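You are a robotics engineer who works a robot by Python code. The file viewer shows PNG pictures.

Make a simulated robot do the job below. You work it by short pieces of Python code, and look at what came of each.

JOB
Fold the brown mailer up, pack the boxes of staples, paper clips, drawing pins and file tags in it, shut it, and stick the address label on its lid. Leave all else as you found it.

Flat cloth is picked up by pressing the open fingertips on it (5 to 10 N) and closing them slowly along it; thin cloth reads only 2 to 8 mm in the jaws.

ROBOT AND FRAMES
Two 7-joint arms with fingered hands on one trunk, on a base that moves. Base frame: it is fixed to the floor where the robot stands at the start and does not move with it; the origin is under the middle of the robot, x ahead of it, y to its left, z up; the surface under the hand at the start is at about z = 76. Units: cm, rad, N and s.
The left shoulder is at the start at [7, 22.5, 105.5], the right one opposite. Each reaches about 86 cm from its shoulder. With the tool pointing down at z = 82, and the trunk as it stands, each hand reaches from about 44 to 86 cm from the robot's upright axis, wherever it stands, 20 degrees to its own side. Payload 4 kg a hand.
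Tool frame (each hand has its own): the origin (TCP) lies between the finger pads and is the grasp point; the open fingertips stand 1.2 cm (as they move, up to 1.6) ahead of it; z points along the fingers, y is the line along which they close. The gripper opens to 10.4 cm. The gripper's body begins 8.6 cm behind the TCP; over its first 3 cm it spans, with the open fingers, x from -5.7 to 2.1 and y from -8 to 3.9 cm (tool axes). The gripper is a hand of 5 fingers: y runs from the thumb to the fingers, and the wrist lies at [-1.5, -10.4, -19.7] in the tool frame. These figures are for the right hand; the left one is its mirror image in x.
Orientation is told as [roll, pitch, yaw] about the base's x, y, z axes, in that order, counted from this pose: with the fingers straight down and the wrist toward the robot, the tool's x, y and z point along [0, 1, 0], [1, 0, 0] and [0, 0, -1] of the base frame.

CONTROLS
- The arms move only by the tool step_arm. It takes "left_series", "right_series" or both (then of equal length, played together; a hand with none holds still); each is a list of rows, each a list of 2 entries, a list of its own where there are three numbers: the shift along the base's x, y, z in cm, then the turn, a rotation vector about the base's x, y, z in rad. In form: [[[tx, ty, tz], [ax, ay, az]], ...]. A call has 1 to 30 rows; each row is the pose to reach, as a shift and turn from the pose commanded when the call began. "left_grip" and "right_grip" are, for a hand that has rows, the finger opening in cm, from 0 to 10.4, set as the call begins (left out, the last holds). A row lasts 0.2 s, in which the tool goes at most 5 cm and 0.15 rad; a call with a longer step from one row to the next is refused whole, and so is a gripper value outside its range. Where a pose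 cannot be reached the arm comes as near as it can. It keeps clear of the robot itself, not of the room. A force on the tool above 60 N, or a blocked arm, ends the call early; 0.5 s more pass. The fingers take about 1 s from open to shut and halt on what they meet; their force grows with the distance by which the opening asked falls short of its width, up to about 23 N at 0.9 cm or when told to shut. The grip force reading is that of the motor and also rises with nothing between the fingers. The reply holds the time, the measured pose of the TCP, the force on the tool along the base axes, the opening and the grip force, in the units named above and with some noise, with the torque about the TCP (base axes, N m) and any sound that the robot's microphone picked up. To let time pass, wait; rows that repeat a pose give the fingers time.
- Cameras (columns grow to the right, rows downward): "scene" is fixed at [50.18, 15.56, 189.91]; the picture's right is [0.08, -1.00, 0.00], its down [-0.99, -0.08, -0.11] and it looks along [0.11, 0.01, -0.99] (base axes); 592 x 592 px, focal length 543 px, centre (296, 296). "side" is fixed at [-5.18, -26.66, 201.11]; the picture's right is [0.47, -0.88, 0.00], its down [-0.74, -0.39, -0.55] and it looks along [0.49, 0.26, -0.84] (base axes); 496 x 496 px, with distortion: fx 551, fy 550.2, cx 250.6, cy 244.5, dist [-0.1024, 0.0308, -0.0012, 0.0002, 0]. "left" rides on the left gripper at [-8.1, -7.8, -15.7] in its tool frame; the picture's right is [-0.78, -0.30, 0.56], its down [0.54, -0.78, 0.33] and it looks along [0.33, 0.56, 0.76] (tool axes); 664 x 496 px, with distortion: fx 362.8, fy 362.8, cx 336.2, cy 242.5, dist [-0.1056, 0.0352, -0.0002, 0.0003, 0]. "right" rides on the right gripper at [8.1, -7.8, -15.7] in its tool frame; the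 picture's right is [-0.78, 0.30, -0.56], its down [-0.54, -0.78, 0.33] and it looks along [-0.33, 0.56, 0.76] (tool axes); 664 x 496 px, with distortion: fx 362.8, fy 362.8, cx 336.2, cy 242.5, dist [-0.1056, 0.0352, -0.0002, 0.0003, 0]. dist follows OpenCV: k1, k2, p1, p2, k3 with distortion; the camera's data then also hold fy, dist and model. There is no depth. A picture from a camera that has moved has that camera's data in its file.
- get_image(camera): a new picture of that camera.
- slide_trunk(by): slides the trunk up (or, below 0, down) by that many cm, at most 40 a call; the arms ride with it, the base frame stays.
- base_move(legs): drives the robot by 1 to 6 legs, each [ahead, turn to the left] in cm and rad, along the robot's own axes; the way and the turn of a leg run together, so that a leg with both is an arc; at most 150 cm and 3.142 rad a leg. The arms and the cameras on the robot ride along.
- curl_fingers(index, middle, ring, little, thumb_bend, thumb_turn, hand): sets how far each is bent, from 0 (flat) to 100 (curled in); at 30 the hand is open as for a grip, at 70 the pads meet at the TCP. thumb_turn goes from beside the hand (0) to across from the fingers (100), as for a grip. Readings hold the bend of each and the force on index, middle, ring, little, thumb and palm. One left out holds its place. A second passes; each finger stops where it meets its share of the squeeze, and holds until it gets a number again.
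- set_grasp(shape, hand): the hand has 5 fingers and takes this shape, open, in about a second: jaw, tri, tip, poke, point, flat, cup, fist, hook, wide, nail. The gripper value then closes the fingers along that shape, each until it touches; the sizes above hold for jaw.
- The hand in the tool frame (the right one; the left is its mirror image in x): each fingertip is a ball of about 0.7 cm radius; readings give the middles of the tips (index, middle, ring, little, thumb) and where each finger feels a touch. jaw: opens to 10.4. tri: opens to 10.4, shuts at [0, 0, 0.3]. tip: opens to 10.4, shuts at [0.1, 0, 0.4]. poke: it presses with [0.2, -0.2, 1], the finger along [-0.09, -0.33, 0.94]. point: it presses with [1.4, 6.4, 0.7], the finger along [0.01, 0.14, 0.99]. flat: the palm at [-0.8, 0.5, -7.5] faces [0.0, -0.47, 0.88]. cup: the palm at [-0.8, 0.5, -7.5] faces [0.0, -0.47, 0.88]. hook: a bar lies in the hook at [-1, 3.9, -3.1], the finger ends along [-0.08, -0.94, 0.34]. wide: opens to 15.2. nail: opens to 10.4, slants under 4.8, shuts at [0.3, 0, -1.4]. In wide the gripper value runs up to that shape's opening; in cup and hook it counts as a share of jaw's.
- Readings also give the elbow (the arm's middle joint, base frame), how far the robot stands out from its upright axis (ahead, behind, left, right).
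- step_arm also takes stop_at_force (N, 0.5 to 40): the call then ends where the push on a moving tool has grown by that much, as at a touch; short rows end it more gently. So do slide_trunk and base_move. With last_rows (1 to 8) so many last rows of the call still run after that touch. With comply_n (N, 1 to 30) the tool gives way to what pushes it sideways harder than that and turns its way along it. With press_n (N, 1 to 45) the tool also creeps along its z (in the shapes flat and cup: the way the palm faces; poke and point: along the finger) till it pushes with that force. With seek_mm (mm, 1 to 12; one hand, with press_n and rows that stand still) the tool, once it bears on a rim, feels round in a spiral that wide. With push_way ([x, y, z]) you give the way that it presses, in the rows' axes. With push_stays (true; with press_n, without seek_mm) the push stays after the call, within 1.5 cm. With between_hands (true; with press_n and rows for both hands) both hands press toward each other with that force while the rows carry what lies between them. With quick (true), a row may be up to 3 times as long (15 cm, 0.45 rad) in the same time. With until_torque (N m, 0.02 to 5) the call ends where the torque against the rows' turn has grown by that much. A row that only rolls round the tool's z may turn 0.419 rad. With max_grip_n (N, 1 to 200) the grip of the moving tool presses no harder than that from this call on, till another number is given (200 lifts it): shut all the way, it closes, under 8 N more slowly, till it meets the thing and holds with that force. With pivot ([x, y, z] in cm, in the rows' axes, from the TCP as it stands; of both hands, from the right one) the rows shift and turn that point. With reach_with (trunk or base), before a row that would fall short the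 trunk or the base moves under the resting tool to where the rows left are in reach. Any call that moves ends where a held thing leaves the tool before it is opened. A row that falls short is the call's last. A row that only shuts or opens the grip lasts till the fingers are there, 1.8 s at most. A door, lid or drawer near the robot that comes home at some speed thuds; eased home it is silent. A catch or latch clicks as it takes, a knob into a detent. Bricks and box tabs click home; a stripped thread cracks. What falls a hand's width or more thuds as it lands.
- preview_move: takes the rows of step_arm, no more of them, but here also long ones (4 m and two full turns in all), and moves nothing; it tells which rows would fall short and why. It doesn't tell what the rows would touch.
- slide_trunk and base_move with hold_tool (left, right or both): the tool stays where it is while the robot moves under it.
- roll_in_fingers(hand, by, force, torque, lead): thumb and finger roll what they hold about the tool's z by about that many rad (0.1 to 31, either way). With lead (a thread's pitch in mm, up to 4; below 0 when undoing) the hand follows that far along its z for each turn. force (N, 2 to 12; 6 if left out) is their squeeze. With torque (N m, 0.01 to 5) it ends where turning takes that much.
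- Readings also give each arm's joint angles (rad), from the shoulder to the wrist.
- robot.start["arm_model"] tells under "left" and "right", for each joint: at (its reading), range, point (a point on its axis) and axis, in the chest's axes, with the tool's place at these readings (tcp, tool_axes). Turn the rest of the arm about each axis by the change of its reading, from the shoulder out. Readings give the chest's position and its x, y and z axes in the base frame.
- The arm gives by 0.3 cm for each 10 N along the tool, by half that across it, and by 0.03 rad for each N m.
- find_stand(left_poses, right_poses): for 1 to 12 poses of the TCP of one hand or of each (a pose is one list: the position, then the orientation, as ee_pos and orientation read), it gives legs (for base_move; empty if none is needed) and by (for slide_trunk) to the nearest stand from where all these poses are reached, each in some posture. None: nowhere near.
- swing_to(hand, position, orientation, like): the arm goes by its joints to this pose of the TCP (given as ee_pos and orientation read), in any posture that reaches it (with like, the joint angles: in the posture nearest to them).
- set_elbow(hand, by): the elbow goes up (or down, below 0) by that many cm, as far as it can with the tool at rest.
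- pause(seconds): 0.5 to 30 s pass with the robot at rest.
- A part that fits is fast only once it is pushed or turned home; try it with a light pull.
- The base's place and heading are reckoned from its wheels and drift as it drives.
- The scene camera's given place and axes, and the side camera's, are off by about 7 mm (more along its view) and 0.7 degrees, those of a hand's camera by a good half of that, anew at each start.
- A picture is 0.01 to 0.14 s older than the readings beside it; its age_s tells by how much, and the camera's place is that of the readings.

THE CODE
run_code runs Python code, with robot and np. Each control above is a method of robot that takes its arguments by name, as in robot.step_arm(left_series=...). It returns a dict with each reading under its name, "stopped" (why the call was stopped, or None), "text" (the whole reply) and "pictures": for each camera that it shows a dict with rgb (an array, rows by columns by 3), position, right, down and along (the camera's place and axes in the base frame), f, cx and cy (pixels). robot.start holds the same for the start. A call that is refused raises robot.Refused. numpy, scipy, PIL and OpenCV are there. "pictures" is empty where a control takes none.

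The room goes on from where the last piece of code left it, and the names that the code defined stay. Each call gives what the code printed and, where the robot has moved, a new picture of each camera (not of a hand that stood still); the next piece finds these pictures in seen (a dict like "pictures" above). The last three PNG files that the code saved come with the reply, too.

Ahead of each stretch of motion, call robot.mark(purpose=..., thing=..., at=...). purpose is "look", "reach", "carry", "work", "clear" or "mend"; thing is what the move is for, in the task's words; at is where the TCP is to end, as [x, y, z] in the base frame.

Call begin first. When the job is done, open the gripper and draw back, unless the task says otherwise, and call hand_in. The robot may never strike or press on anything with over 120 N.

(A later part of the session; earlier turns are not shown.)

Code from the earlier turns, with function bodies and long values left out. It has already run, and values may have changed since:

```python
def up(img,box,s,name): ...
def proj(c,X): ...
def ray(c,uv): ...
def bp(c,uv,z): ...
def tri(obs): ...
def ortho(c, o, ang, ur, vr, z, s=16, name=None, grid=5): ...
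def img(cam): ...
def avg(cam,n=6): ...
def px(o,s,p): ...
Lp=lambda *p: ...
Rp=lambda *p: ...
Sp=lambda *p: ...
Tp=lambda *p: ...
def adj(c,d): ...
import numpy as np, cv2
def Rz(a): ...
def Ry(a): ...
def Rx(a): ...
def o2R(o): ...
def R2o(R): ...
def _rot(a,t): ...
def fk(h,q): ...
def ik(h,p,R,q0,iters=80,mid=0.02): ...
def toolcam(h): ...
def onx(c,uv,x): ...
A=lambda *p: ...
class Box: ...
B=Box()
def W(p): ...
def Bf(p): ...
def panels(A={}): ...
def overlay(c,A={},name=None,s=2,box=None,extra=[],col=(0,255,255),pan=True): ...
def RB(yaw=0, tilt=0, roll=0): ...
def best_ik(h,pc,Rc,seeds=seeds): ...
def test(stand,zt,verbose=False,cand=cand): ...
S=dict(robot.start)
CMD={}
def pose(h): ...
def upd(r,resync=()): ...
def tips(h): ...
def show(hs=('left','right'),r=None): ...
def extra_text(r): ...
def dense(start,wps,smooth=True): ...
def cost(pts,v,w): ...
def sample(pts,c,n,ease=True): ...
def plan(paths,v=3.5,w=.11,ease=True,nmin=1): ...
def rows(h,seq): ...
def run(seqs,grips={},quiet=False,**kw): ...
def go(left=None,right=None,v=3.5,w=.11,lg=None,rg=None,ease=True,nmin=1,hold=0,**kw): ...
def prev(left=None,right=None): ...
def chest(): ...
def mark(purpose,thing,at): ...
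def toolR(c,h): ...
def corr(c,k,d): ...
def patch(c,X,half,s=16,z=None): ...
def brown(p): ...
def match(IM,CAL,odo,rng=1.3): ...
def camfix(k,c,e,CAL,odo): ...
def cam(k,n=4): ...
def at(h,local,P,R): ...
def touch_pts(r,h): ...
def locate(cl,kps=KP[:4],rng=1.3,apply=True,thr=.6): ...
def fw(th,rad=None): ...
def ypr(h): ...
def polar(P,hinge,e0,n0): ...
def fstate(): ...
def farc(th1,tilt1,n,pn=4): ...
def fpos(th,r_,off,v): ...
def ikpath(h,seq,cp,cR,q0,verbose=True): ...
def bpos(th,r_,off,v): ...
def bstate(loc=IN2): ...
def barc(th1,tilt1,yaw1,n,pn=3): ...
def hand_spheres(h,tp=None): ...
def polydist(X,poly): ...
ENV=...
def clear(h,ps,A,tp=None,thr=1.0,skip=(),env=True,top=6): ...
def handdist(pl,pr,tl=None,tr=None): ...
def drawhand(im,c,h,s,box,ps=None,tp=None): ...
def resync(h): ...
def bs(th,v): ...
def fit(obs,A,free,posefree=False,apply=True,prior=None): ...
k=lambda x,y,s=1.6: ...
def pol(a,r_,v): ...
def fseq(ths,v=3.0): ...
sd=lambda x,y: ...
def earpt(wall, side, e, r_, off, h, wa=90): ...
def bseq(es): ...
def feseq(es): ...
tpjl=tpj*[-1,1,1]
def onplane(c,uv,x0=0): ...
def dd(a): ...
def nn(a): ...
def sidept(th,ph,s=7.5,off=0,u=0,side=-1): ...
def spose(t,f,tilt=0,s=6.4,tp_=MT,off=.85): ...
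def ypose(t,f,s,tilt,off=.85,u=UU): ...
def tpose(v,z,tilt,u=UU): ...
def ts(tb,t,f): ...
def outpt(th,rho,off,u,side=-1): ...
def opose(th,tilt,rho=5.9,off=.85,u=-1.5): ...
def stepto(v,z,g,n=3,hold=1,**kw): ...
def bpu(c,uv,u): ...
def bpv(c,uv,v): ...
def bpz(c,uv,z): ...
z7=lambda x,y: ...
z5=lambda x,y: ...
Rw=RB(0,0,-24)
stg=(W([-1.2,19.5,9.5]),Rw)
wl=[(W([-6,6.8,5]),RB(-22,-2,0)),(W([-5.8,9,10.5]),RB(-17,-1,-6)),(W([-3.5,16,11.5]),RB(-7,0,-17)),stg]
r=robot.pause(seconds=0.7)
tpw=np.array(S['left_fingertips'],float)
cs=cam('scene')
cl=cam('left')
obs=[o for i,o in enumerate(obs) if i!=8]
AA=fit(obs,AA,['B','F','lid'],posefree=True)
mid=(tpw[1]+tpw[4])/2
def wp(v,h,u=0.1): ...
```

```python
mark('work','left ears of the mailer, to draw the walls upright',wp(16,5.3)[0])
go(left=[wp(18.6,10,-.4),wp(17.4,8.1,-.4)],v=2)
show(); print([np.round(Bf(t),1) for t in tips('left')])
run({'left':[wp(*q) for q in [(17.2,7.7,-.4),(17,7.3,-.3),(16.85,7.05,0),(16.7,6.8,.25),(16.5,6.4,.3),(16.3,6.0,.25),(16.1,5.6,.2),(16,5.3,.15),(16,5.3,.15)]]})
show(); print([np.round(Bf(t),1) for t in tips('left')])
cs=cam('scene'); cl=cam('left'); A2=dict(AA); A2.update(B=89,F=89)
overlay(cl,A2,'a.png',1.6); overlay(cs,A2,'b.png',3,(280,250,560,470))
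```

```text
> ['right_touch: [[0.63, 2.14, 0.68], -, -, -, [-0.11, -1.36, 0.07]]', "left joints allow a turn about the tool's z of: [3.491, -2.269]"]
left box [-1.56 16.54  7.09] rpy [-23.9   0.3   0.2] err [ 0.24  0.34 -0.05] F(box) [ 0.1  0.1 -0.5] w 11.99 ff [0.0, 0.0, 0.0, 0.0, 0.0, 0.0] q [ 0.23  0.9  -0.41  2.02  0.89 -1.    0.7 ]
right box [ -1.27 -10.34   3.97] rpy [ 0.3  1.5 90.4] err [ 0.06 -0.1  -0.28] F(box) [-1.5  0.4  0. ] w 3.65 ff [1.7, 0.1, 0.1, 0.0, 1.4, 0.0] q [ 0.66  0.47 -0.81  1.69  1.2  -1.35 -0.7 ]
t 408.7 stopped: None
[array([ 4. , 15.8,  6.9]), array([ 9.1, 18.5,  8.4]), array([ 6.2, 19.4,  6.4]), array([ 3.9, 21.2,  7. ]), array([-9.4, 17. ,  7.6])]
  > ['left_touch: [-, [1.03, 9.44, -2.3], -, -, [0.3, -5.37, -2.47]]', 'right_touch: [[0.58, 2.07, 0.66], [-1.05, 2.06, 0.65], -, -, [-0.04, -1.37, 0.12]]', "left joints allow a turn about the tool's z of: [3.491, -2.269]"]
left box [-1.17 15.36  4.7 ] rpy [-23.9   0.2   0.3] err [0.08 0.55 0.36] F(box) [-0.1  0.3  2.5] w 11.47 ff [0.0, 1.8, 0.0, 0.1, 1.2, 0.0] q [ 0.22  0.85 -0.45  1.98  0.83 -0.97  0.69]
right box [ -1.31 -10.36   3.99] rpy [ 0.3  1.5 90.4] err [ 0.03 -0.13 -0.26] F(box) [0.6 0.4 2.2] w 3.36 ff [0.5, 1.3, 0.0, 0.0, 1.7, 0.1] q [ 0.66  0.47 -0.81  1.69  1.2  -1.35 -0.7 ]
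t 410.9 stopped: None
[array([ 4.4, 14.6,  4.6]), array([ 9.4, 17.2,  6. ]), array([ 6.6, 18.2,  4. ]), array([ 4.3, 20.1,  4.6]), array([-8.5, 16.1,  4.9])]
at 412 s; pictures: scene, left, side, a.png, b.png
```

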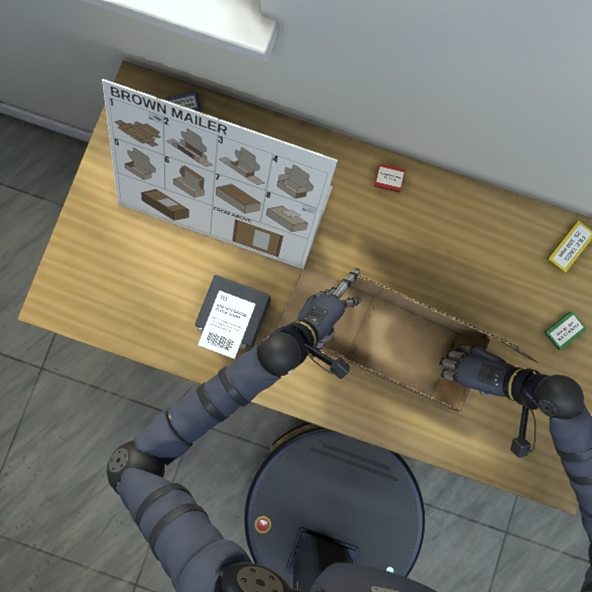

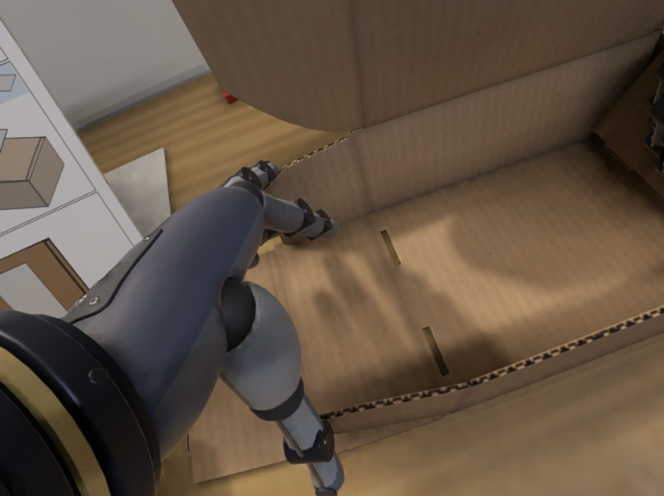

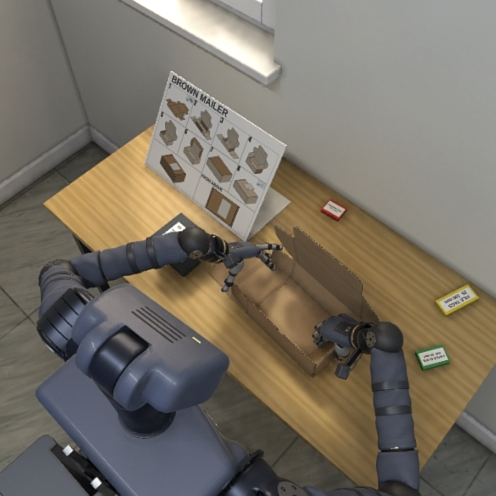

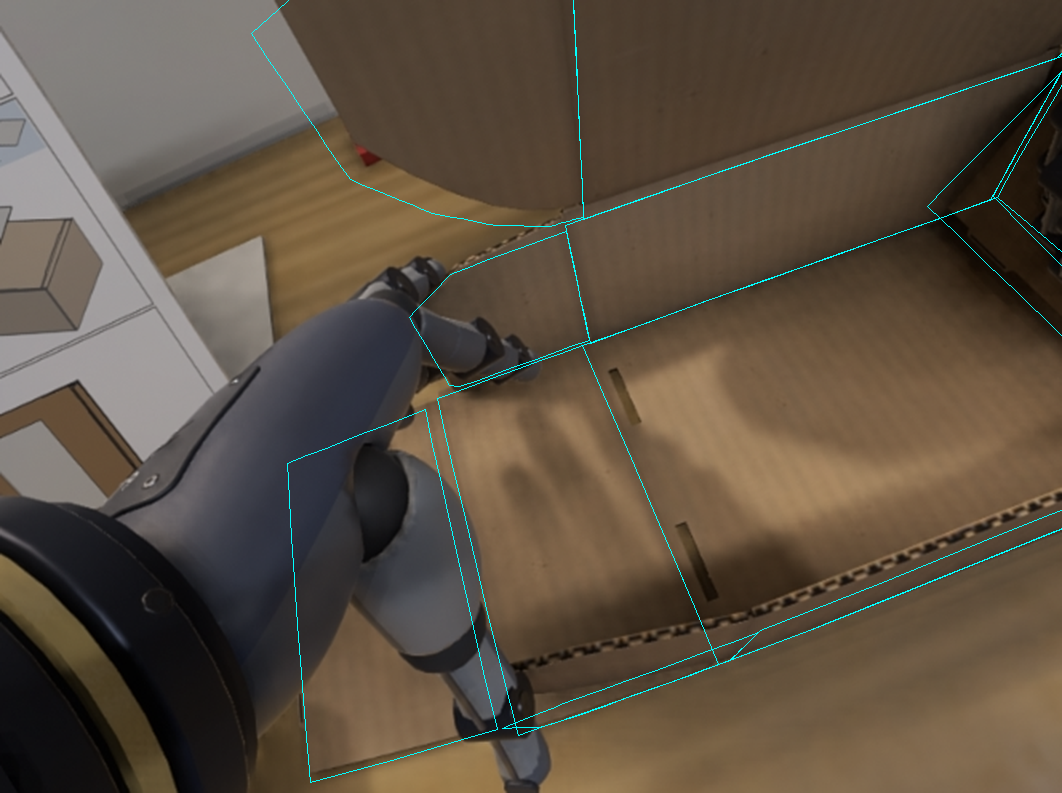

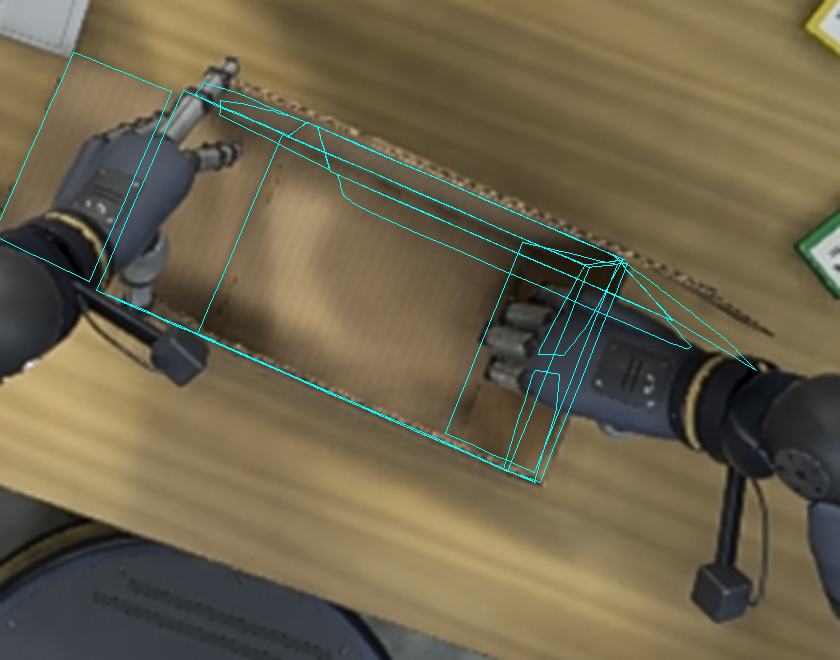

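```python
c=CMD['left']
run({'left':[(c[0]+Rz(B.a)@np.array([-.55,0,.45])*f,c[1]) for f in [.3,.7,1]]})
r=robot.curl_fingers(middle=8,hand='left'); upd(r)
show(); print([np.round(Bf(t),1) for t in tips('left')],S['left_bend'],S.get('left_touch'))
cs=cam('scene'); cl=cam('left'); A2=dict(AA); A2.update(B=89,F=89)
overlay(cl,A2,'a.png',1.6); overlay(cs,A2,'b.png',3,(280,250,560,470))
```

```text
> ['left_touch: [-, [0.88, 9.63, -2.09], -, -, [1.81, -5.7, -2.06]]', 'right_touch: [-, [-1.13, 2.02, 0.73], -, -, [-0.01, -1.37, 0.21]]', "left joints allow a turn about the tool's z of: [3.491, -2.269]"]
left box [-1.84 15.26  5.06] rpy [-23.9  -0.4   0.5] err [-0.03  0.46  0.27] F(box) [1.5 2.  4. ] w 11.97 ff [0.0, 5.2, 1.8, 0.0, 0.9, 0.0] q [ 0.2   0.86 -0.44  2.01  0.82 -0.97  0.71]
right box [ -1.31 -10.36   3.99] rpy [ 0.3  1.5 90.4] err [ 0.03 -0.13 -0.26] F(box) [ 0.1 -0.9 -1. ] w 3.37 ff [0.3, 1.1, 0.0, 0.0, 2.2, 0.1] q [ 0.66  0.47 -0.81  1.7   1.2  -1.35 -0.7 ]
t 414.6 stopped: None
[array([ 3.8, 14.6,  5. ]), array([ 8.5, 17. ,  6.1]), array([ 6. , 18.2,  4.5]), array([ 3.6, 20. ,  5.1]), array([-9.4, 17.6,  5. ])] [32.0, 2.0, 15.0, 32.0, 0.0, 100.0] [None, [0.96, 9.42, -1.8], [2.95, 8.54, -0.43], None, [1.49, -5.98, -2.01]]
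at 415 s; pictures: scene, left, side, a.png, b.png
```

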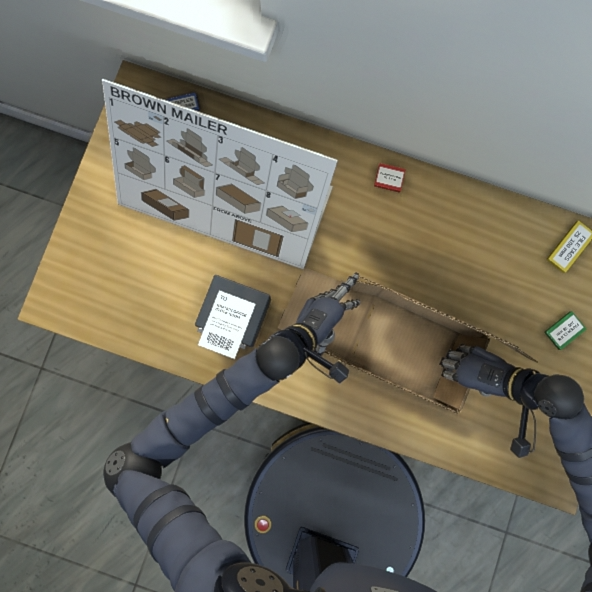

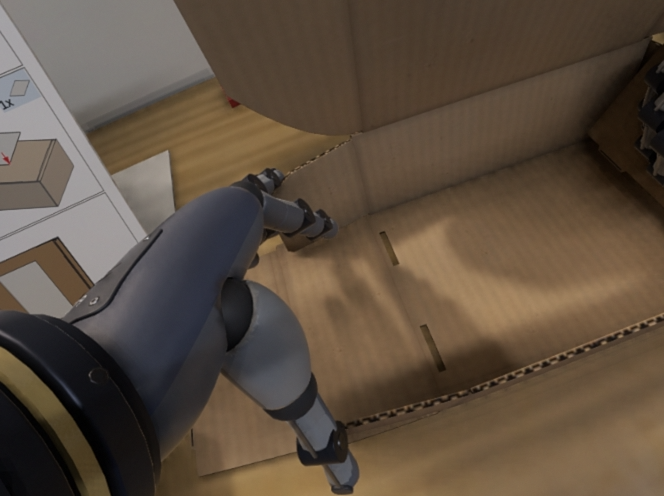

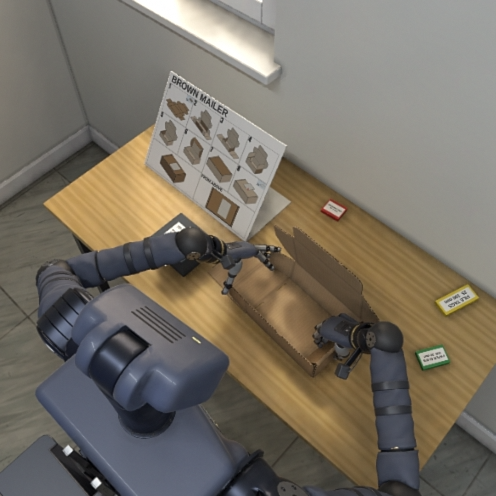

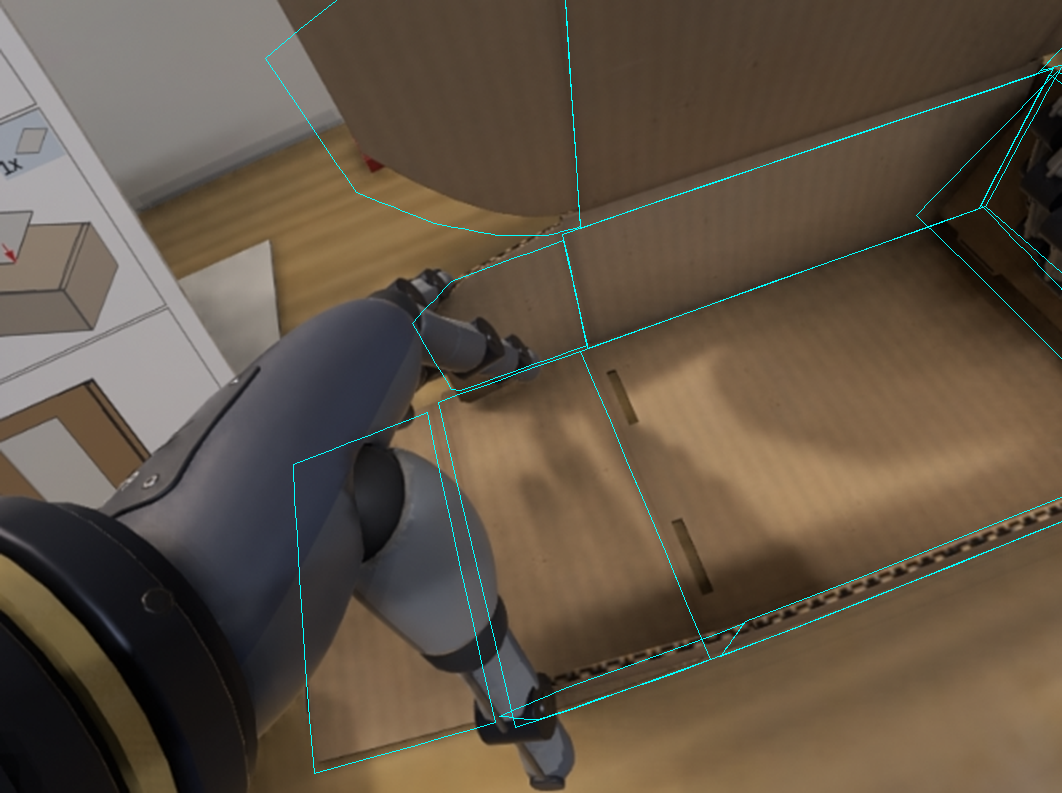

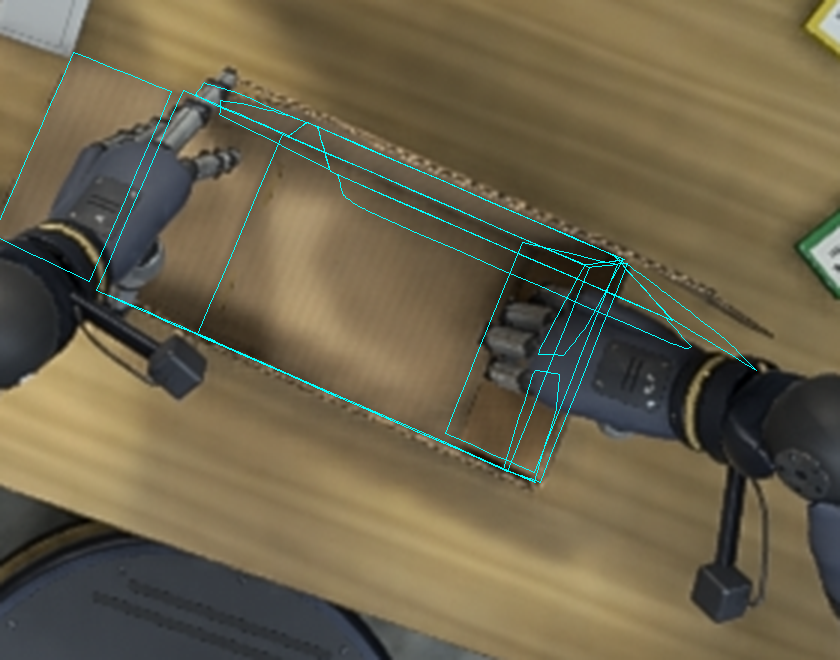

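```python
r=robot.curl_fingers(ring=50,little=55,hand='left'); upd(r)
print(S['left_bend'],S.get('left_touch'))
r=stepto(-10.0,4.5,4.1,hold=2)
show(); print([np.round(Bf(t),1) for t in tips('left')],S['left_bend'],S.get('left_touch'))
cs=cam('scene'); cl=cam('left'); A2=dict(AA); A2.update(B=89,F=89)
overlay(cl,A2,'a.png',1.6); overlay(cs,A2,'b.png',3,(280,250,560,470))
```

```text
[32.0, 3.0, 15.0, 48.0, 7.0, 100.0] [None, [0.96, 9.04, -1.79], [3.01, 8.53, -0.4], None, [1.78, -5.7, -1.92]]
  > ['left_touch: [-, [0.99, 9.03, -1.74], [2.86, 8.58, -0.29], -, -]', 'right_touch: [[0.63, 2.3, 0.67], -, -, -, [-0.04, -1.65, 0.18]]', "right joints allow a turn about the tool's z of: [2.269, -2.618]", 'stopped in row 4 (left hand): the held thing left the tool; the commanded pose is now the measured one']
left box [-1.7  15.38  5.27] rpy [-23.8  -0.7   0.8] err [0.1  0.58 0.48] F(box) [0.6 1.  2.3] w 12.1 ff [0.0, 3.8, 3.1, 0.1, 0.3, 0.1] q [ 0.2   0.86 -0.43  2.02  0.81 -0.97  0.72]
right box [ -1.3  -10.16   4.25] rpy [ 0.4  1.4 90.4] err [0. 0. 0.] F(box) [ 0.6  0.1 -0.4] w 4.14 ff [0.7, 0.2, 0.0, 0.1, 1.1, 0.0] q [ 0.67  0.46 -0.81  1.69  1.19 -1.35 -0.69]
t 417.1 stopped: stopped in row 4 (left hand): the held thing left the tool; the commanded pose is now the measured one
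[array([ 3.9, 14.7,  5.2]), array([ 8.3, 17. ,  6. ]), array([ 6.1, 18.3,  4.7]), array([ 1.3, 19.8,  4.8]), array([-9.2, 18.2,  5.1])] [32.0, 5.0, 15.0, 54.0, 0.0, 100.0] [None, [0.99, 9.03, -1.74], [2.86, 8.58, -0.29], None, None]
at 417 s; pictures: scene, right, side, a.png, b.png
```

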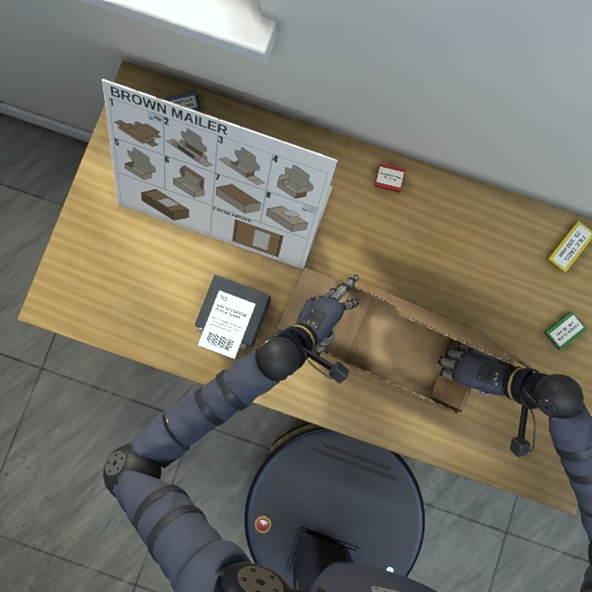

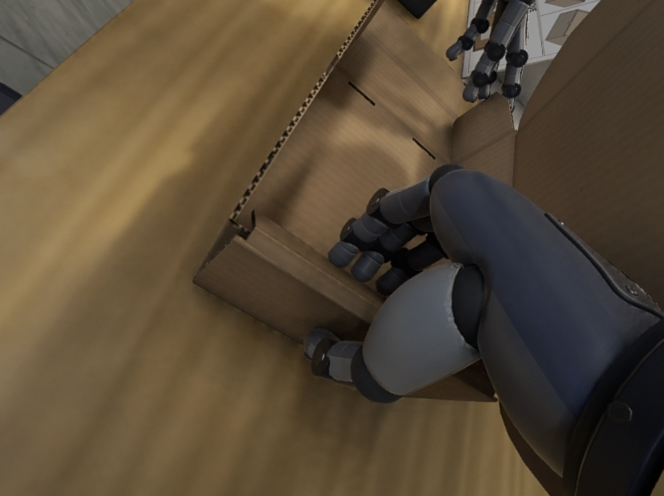

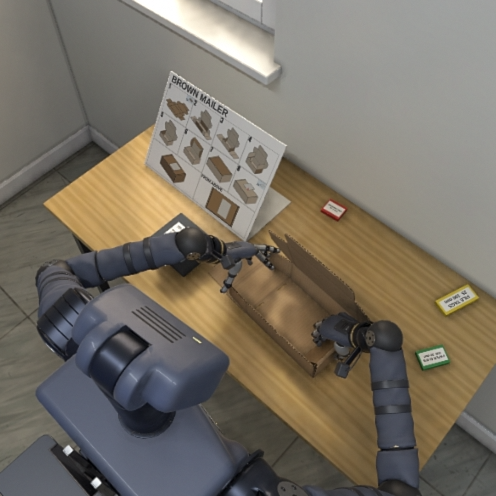

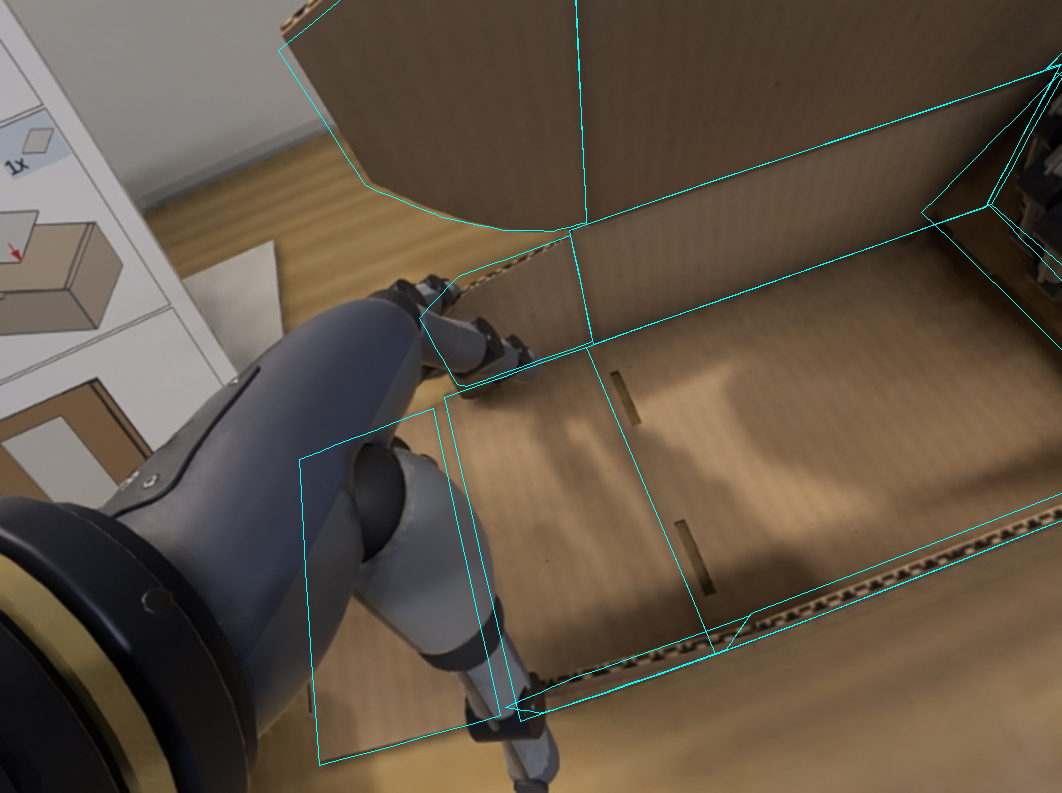

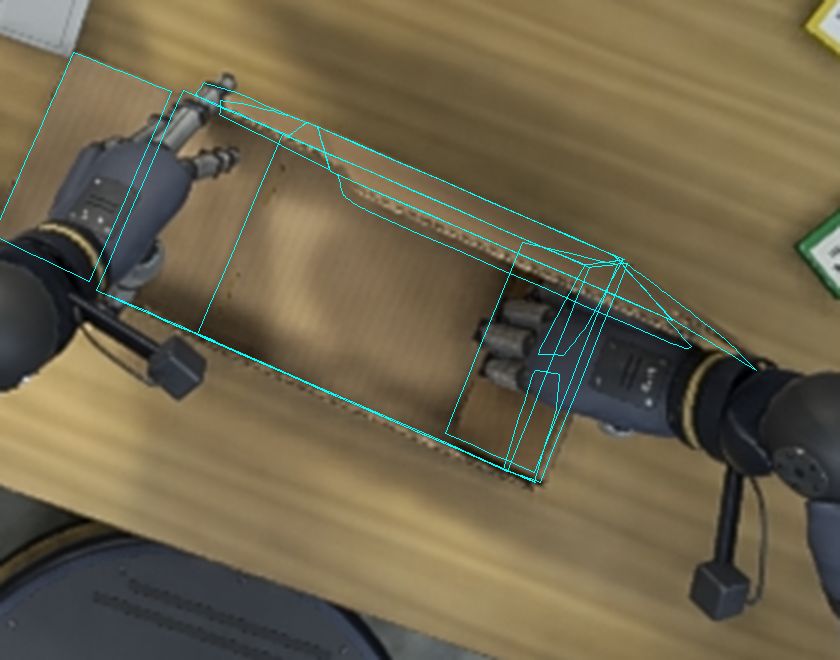

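```python
CMD['left']=pose('left'); CMD['right']=pose('right')
mark('work','right side wall of the mailer',W([-1.2,-11.3,3.2]))
for v,z,g in [(-10.1,4.1,3.2),(-10.5,3.8,2.4),(-10.9,3.5,1.6)]:
    r=stepto(v,z,g,hold=2); show(); print(S['right_fingertips'], S.get('sound'))
    if r['stopped']: CMD['left']=pose('left'); CMD['right']=pose('right')
    if S['right_finger forces'][4]>11: break
cr=cam('right'); cs=cam('scene'); cl=cam('left')
up(cr['rgb'],(200,150,340,280),7,'a.png'); overlay(cs,A2,'c.png',3,(280,250,560,470)); up(cl['rgb'],(0,0,664,496),1.5,'b.png')
```

```text
> ['left_mean force: [0.71, 1.2, 2.61]', 'left_touch: [-, [0.93, 9.03, -1.81], [3.01, 8.61, -0.37], -, [1.51, -5.93, -1.99]]', 'right_mean force: [-1.45, -2.66, 0.7]', 'right_touch: [[0.55, 1.46, 0.58], -, -, -, [0.08, -1.22, 0.13]]', "right joints allow a turn about the tool's z of: [2.269, -2.618]"]
left box [-1.74 15.41  5.25] rpy [-23.7  -0.3   1. ] err [-0.04  0.03 -0.02] F(box) [0.5 2.7 1.2] w 11.9 ff [0.1, 3.5, 1.9, 0.1, 0.6, 0.0] q [ 0.2   0.86 -0.43  2.02  0.81 -0.97  0.72]
right box [ -1.2  -10.33   4.14] rpy [-0.2  1.5 90.3] err [ 0.   -0.23  0.04] F(box) [-0.3 -4.3 -0.2] w 2.96 ff [1.3, 0.1, 0.1, 0.0, 6.0, 0.0] q [ 0.66  0.47 -0.81  1.7   1.19 -1.35 -0.7 ]
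t 418.6 stopped: None
[[0.55, 1.99, 0.34], [-1.1, 2.14, 0.35], [-2.7, 2.01, -0.05], [-4.23, 2.26, -1.3], [0.12, -1.92, 0.21]] None
  > ['left_touch: [-, [1.07, 9.11, -1.72], [3.07, 8.58, -0.43], -, [2.31, -5.82, -1.95]]', 'right_touch: [[0.57, 0.91, 0.41], -, -, -, [0.08, -0.57, 0.09]]', "right joints allow a turn about the tool's z of: [2.269, -2.618]", 'stopped in row 3 (left hand): the held thing left the tool; the commanded pose is now the measured one']
left box [-1.73 15.48  5.22] rpy [-23.8  -0.5   1.4] err [-0.03  0.09 -0.05] F(box) [1.4 2.6 0.6] w 11.91 ff [0.1, 3.6, 1.8, 0.0, 0.4, 0.0] q [ 0.19  0.86 -0.43  2.02  0.8  -0.97  0.73]
right box [ -1.18 -10.73   3.91] rpy [-0.2  1.5 90.2] err [0. 0. 0.] F(box) [-0.7 -4.4  0.3] w 2.18 ff [2.3, 0.3, 0.0, 0.1, 6.9, 0.0] q [ 0.66  0.48 -0.8   1.7   1.19 -1.34 -0.7 ]
t 419.7 stopped: stopped in row 3 (left hand): the held thing left the tool; the commanded pose is now the measured one
[[0.62, 1.52, 0.29], [-1.1, 1.6, 0.2], [-2.77, 1.52, 0.02], [-4.2, 1.83, -1.11], [-0.01, -1.22, 0.06]] None
  > ['left_touch: [-, [1.08, 8.96, -1.78], [2.96, 8.64, -0.36], -, [1.59, -5.73, -2.02]]', 'right_touch: [[0.62, 0.9, 0.46], [-1.05, 0.96, 0.39], [-2.74, 0.84, 0.1], -, [-0.04, -0.64, 0.2]]', "right joints allow a turn about the tool's z of: [2.269, -2.618]", 'stopped in row 2 (left hand): the held thing left the tool; the commanded pose is now the measured one']
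left box [-1.72 15.44  5.35] rpy [-23.8  -0.3   1.6] err [ 0.01 -0.04  0.13] F(box) [-0.   2.5  0.3] w 11.99 ff [0.0, 3.3, 2.1, 0.1, 0.5, 0.0] q [ 0.19  0.86 -0.43  2.02  0.8  -0.98  0.74]
right box [ -1.17 -10.73   3.94] rpy [-0.2  1.4 90.3] err [0. 0. 0.] F(box) [-1.3 -0.8  1.4] w 1.84 ff [3.2, 1.2, 1.2, 0.0, 7.8, 0.0] q [ 0.66  0.48 -0.8   1.7   1.2  -1.34 -0.71]
t 420.6 stopped: stopped in row 2 (left hand): the held thing left the tool; the commanded pose is now the measured one
[[0.57, 1.43, 0.3], [-1.15, 1.51, 0.28], [-2.71, 1.42, -0.01], [-4.36, 1.41, -1.2], [0.06, -1.15, 0.17]] None
at 421 s; pictures: scene, right, side, a.png, c.png, b.png
```

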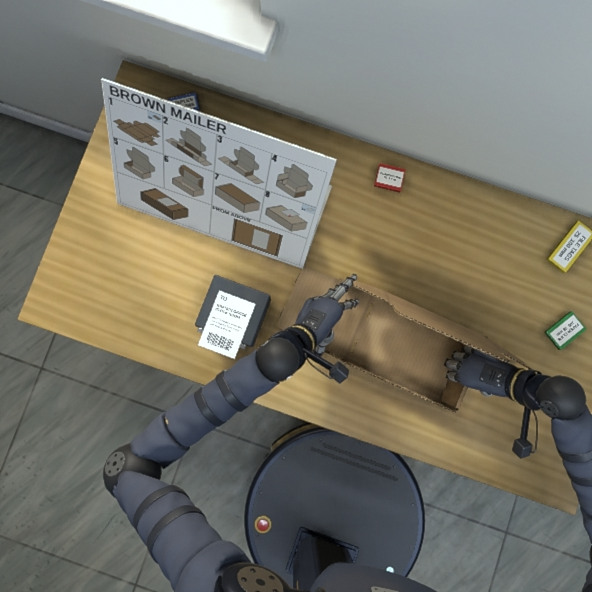

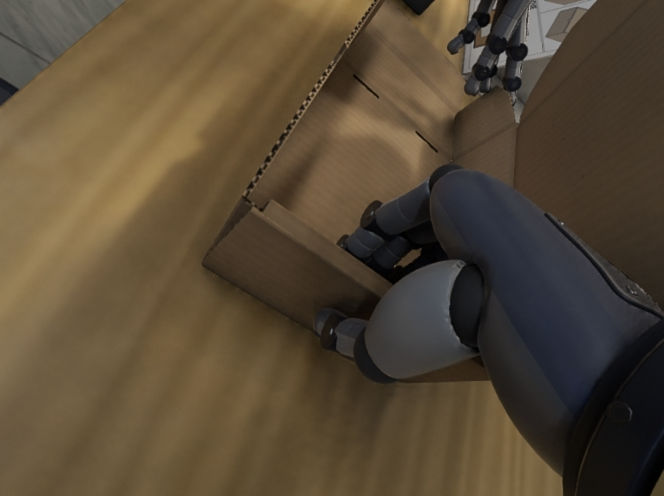

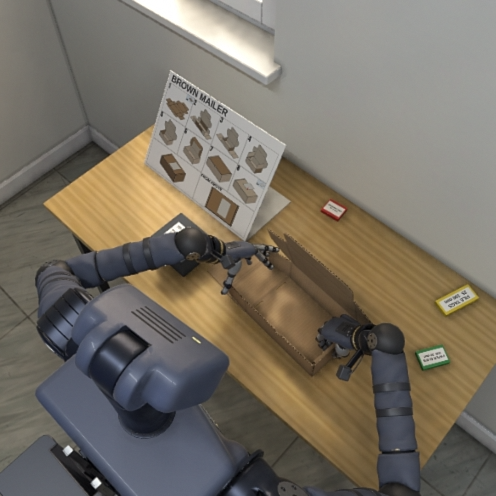

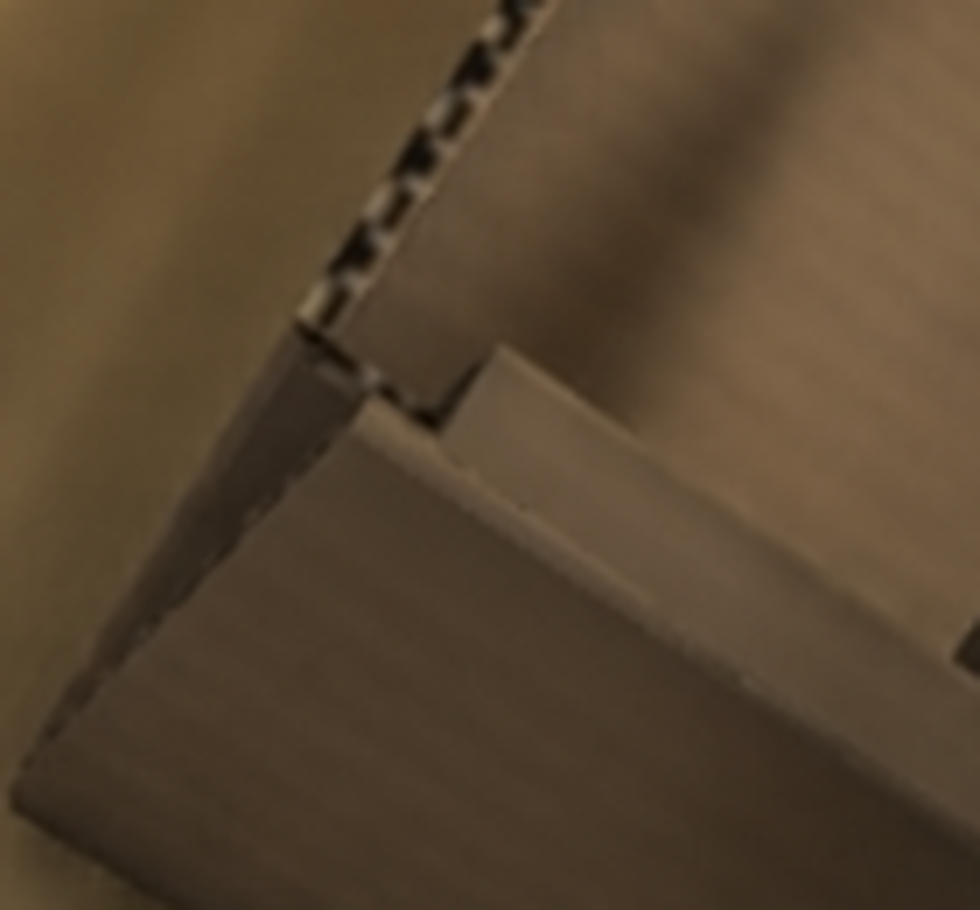

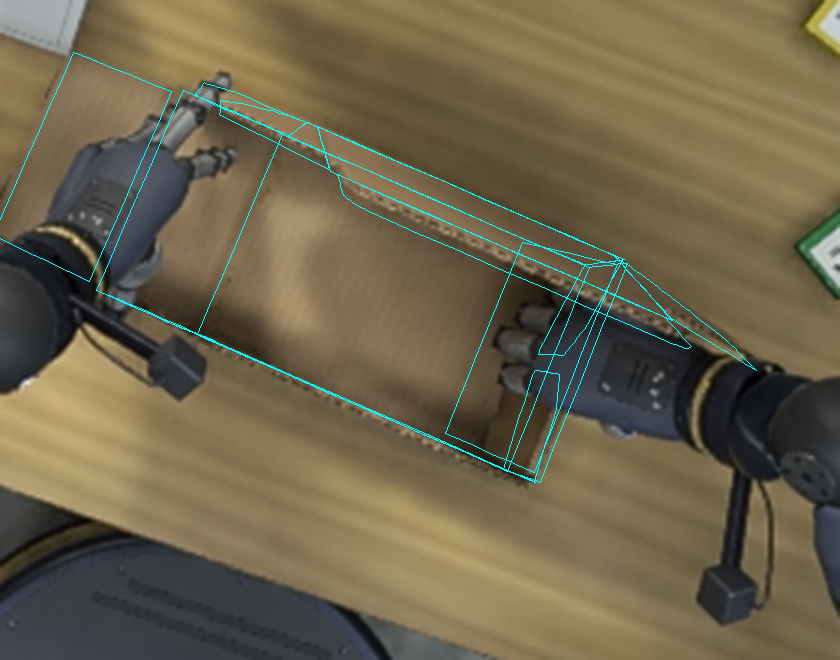

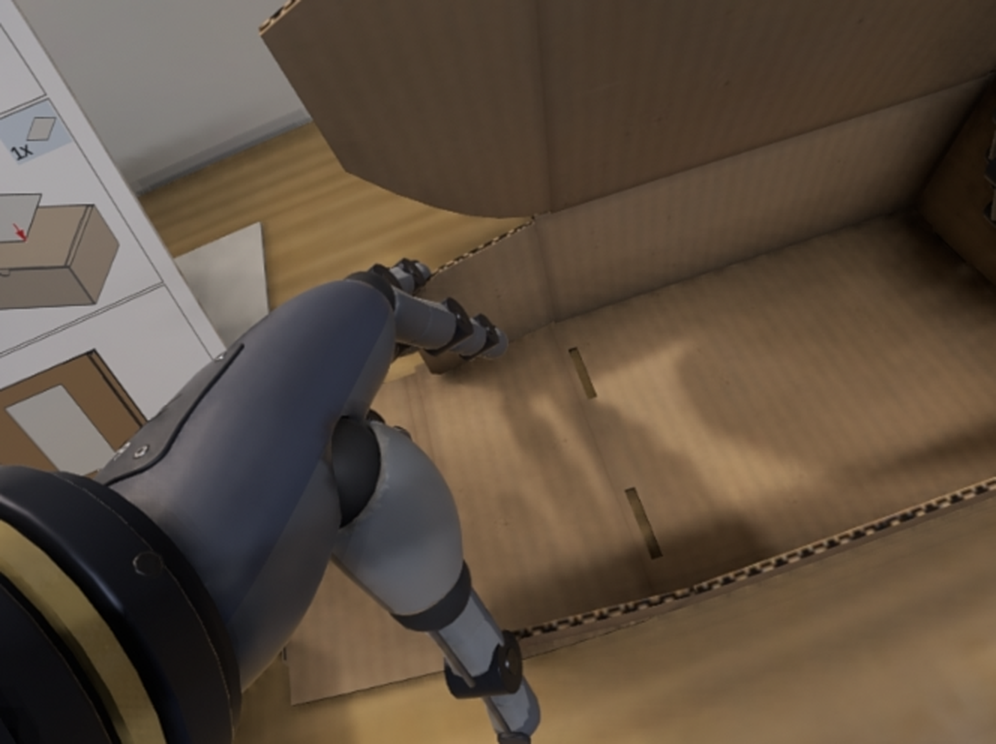

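```python
r=robot.curl_fingers(thumb_bend=10,hand='left'); upd(r); print(S['left_fingertips'],S['left_finger forces'])
CMD['left']=pose('left'); CMD['right']=pose('right')
def snd(r): return [l for l in r['text'].split('\n') if any(w in l.lower() for w in ('sound','click','heard','micro'))]
for v,z,g in [(-10.9,3.7,1.1),(-11.0,3.5,0.3)]:
    r=stepto(v,z,g,hold=3); show(); print(S['right_fingertips'], snd(r))
    if r['stopped']: CMD['left']=pose('left'); CMD['right']=pose('right')
    if S['right_finger forces'][4]>13: break
cr=cam('right'); cs=cam('scene'); cl=cam('left')
up(cr['rgb'],(200,150,340,280),7,'a.png'); up(cs['rgb'],(420,320,510,425),9,'c.png'); up(cl['rgb'],(0,0,664,496),1.5,'b.png')
```

```text
[[-0.64, 5.59, 0.41], [1.08, 10.09, -1.33], [2.91, 7.97, -0.62], [4.21, 3.05, -1.25], [2.48, -7.01, -0.93]] [0.0, 3.0, 1.8, 0.1, 0.4, 0.1]
  > ['left_mean force: [1.16, 1.04, 0.68]', 'left_touch: [-, [0.97, 9.02, -1.61], [3.0, 8.68, -0.45], -, [0.22, -5.62, -1.98]]', 'right_mean force: [-1.12, -1.08, 4.46]', 'right_touch: [[0.6, 0.93, 0.36], [-1.19, 0.84, 0.39], [-2.65, 0.8, 0.16], -, [0.06, -0.61, 0.17]]', "right joints allow a turn about the tool's z of: [2.269, -2.618]"]
left box [-1.73 15.42  5.34] rpy [-23.8  -0.5   1.6] err [-0.03 -0.02  0.  ] F(box) [0.5 1.4 0. ] w 10.95 ff [0.0, 3.0, 2.0, 0.0, 0.4, 0.0] q [ 0.19  0.86 -0.43  2.02  0.8  -0.97  0.74]
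right box [ -1.13 -10.96   3.82] rpy [-0.2  1.2 90.3] err [ 0.07 -0.06  0.12] F(box) [-0.1 -1.2  3.2] w 1.6 ff [4.0, 2.0, 1.1, 0.1, 8.4, 0.0] q [ 0.65  0.48 -0.8   1.7   1.2  -1.34 -0.71]
t 423.8 stopped: None
[[0.54, 1.45, 0.28], [-1.09, 1.42, 0.29], [-2.71, 1.37, 0.11], [-4.29, 1.24, -1.15], [0.05, -1.21, 0.19]] []
  > ['left_mean force: [0.66, 0.66, 0.44]', 'left_touch: [-, [1.04, 9.01, -1.53], [2.99, 8.62, -0.36], -, [0.21, -5.58, -2.08]]', 'right_mean force: [-1.31, -0.58, 7.28]', 'right_touch: [[0.59, 0.92, 0.37], [-1.06, 0.86, 0.36], [-2.7, 0.87, -0.02], -, [0.02, -0.56, 0.27]]', "right joints allow a turn about the tool's z of: [2.269, -2.618]"]
left box [-1.76 15.43  5.35] rpy [-23.8  -0.5   1.6] err [-0.06 -0.01  0.01] F(box) [-1.   1.4  0.3] w 10.95 ff [0.0, 3.0, 1.9, 0.0, 0.5, 0.0] q [ 0.19  0.86 -0.43  2.02  0.8  -0.97  0.74]
right box [ -1.14 -10.99   3.79] rpy [-0.3  1.1 90.3] err [0.06 0.01 0.29] F(box) [-0.9 -0.2  7.3] w 1.45 ff [7.1, 3.9, 1.5, 0.0, 12.9, 0.1] q [ 0.65  0.48 -0.8   1.69  1.2  -1.34 -0.72]
t 425.2 stopped: None
[[0.47, 1.33, 0.3], [-1.06, 1.28, 0.31], [-2.71, 1.37, 0.11], [-4.29, 1.24, -1.15], [0.08, -1.1, 0.21]] []
at 425 s; pictures: scene, right, left, side, a.png, c.png, b.png
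```

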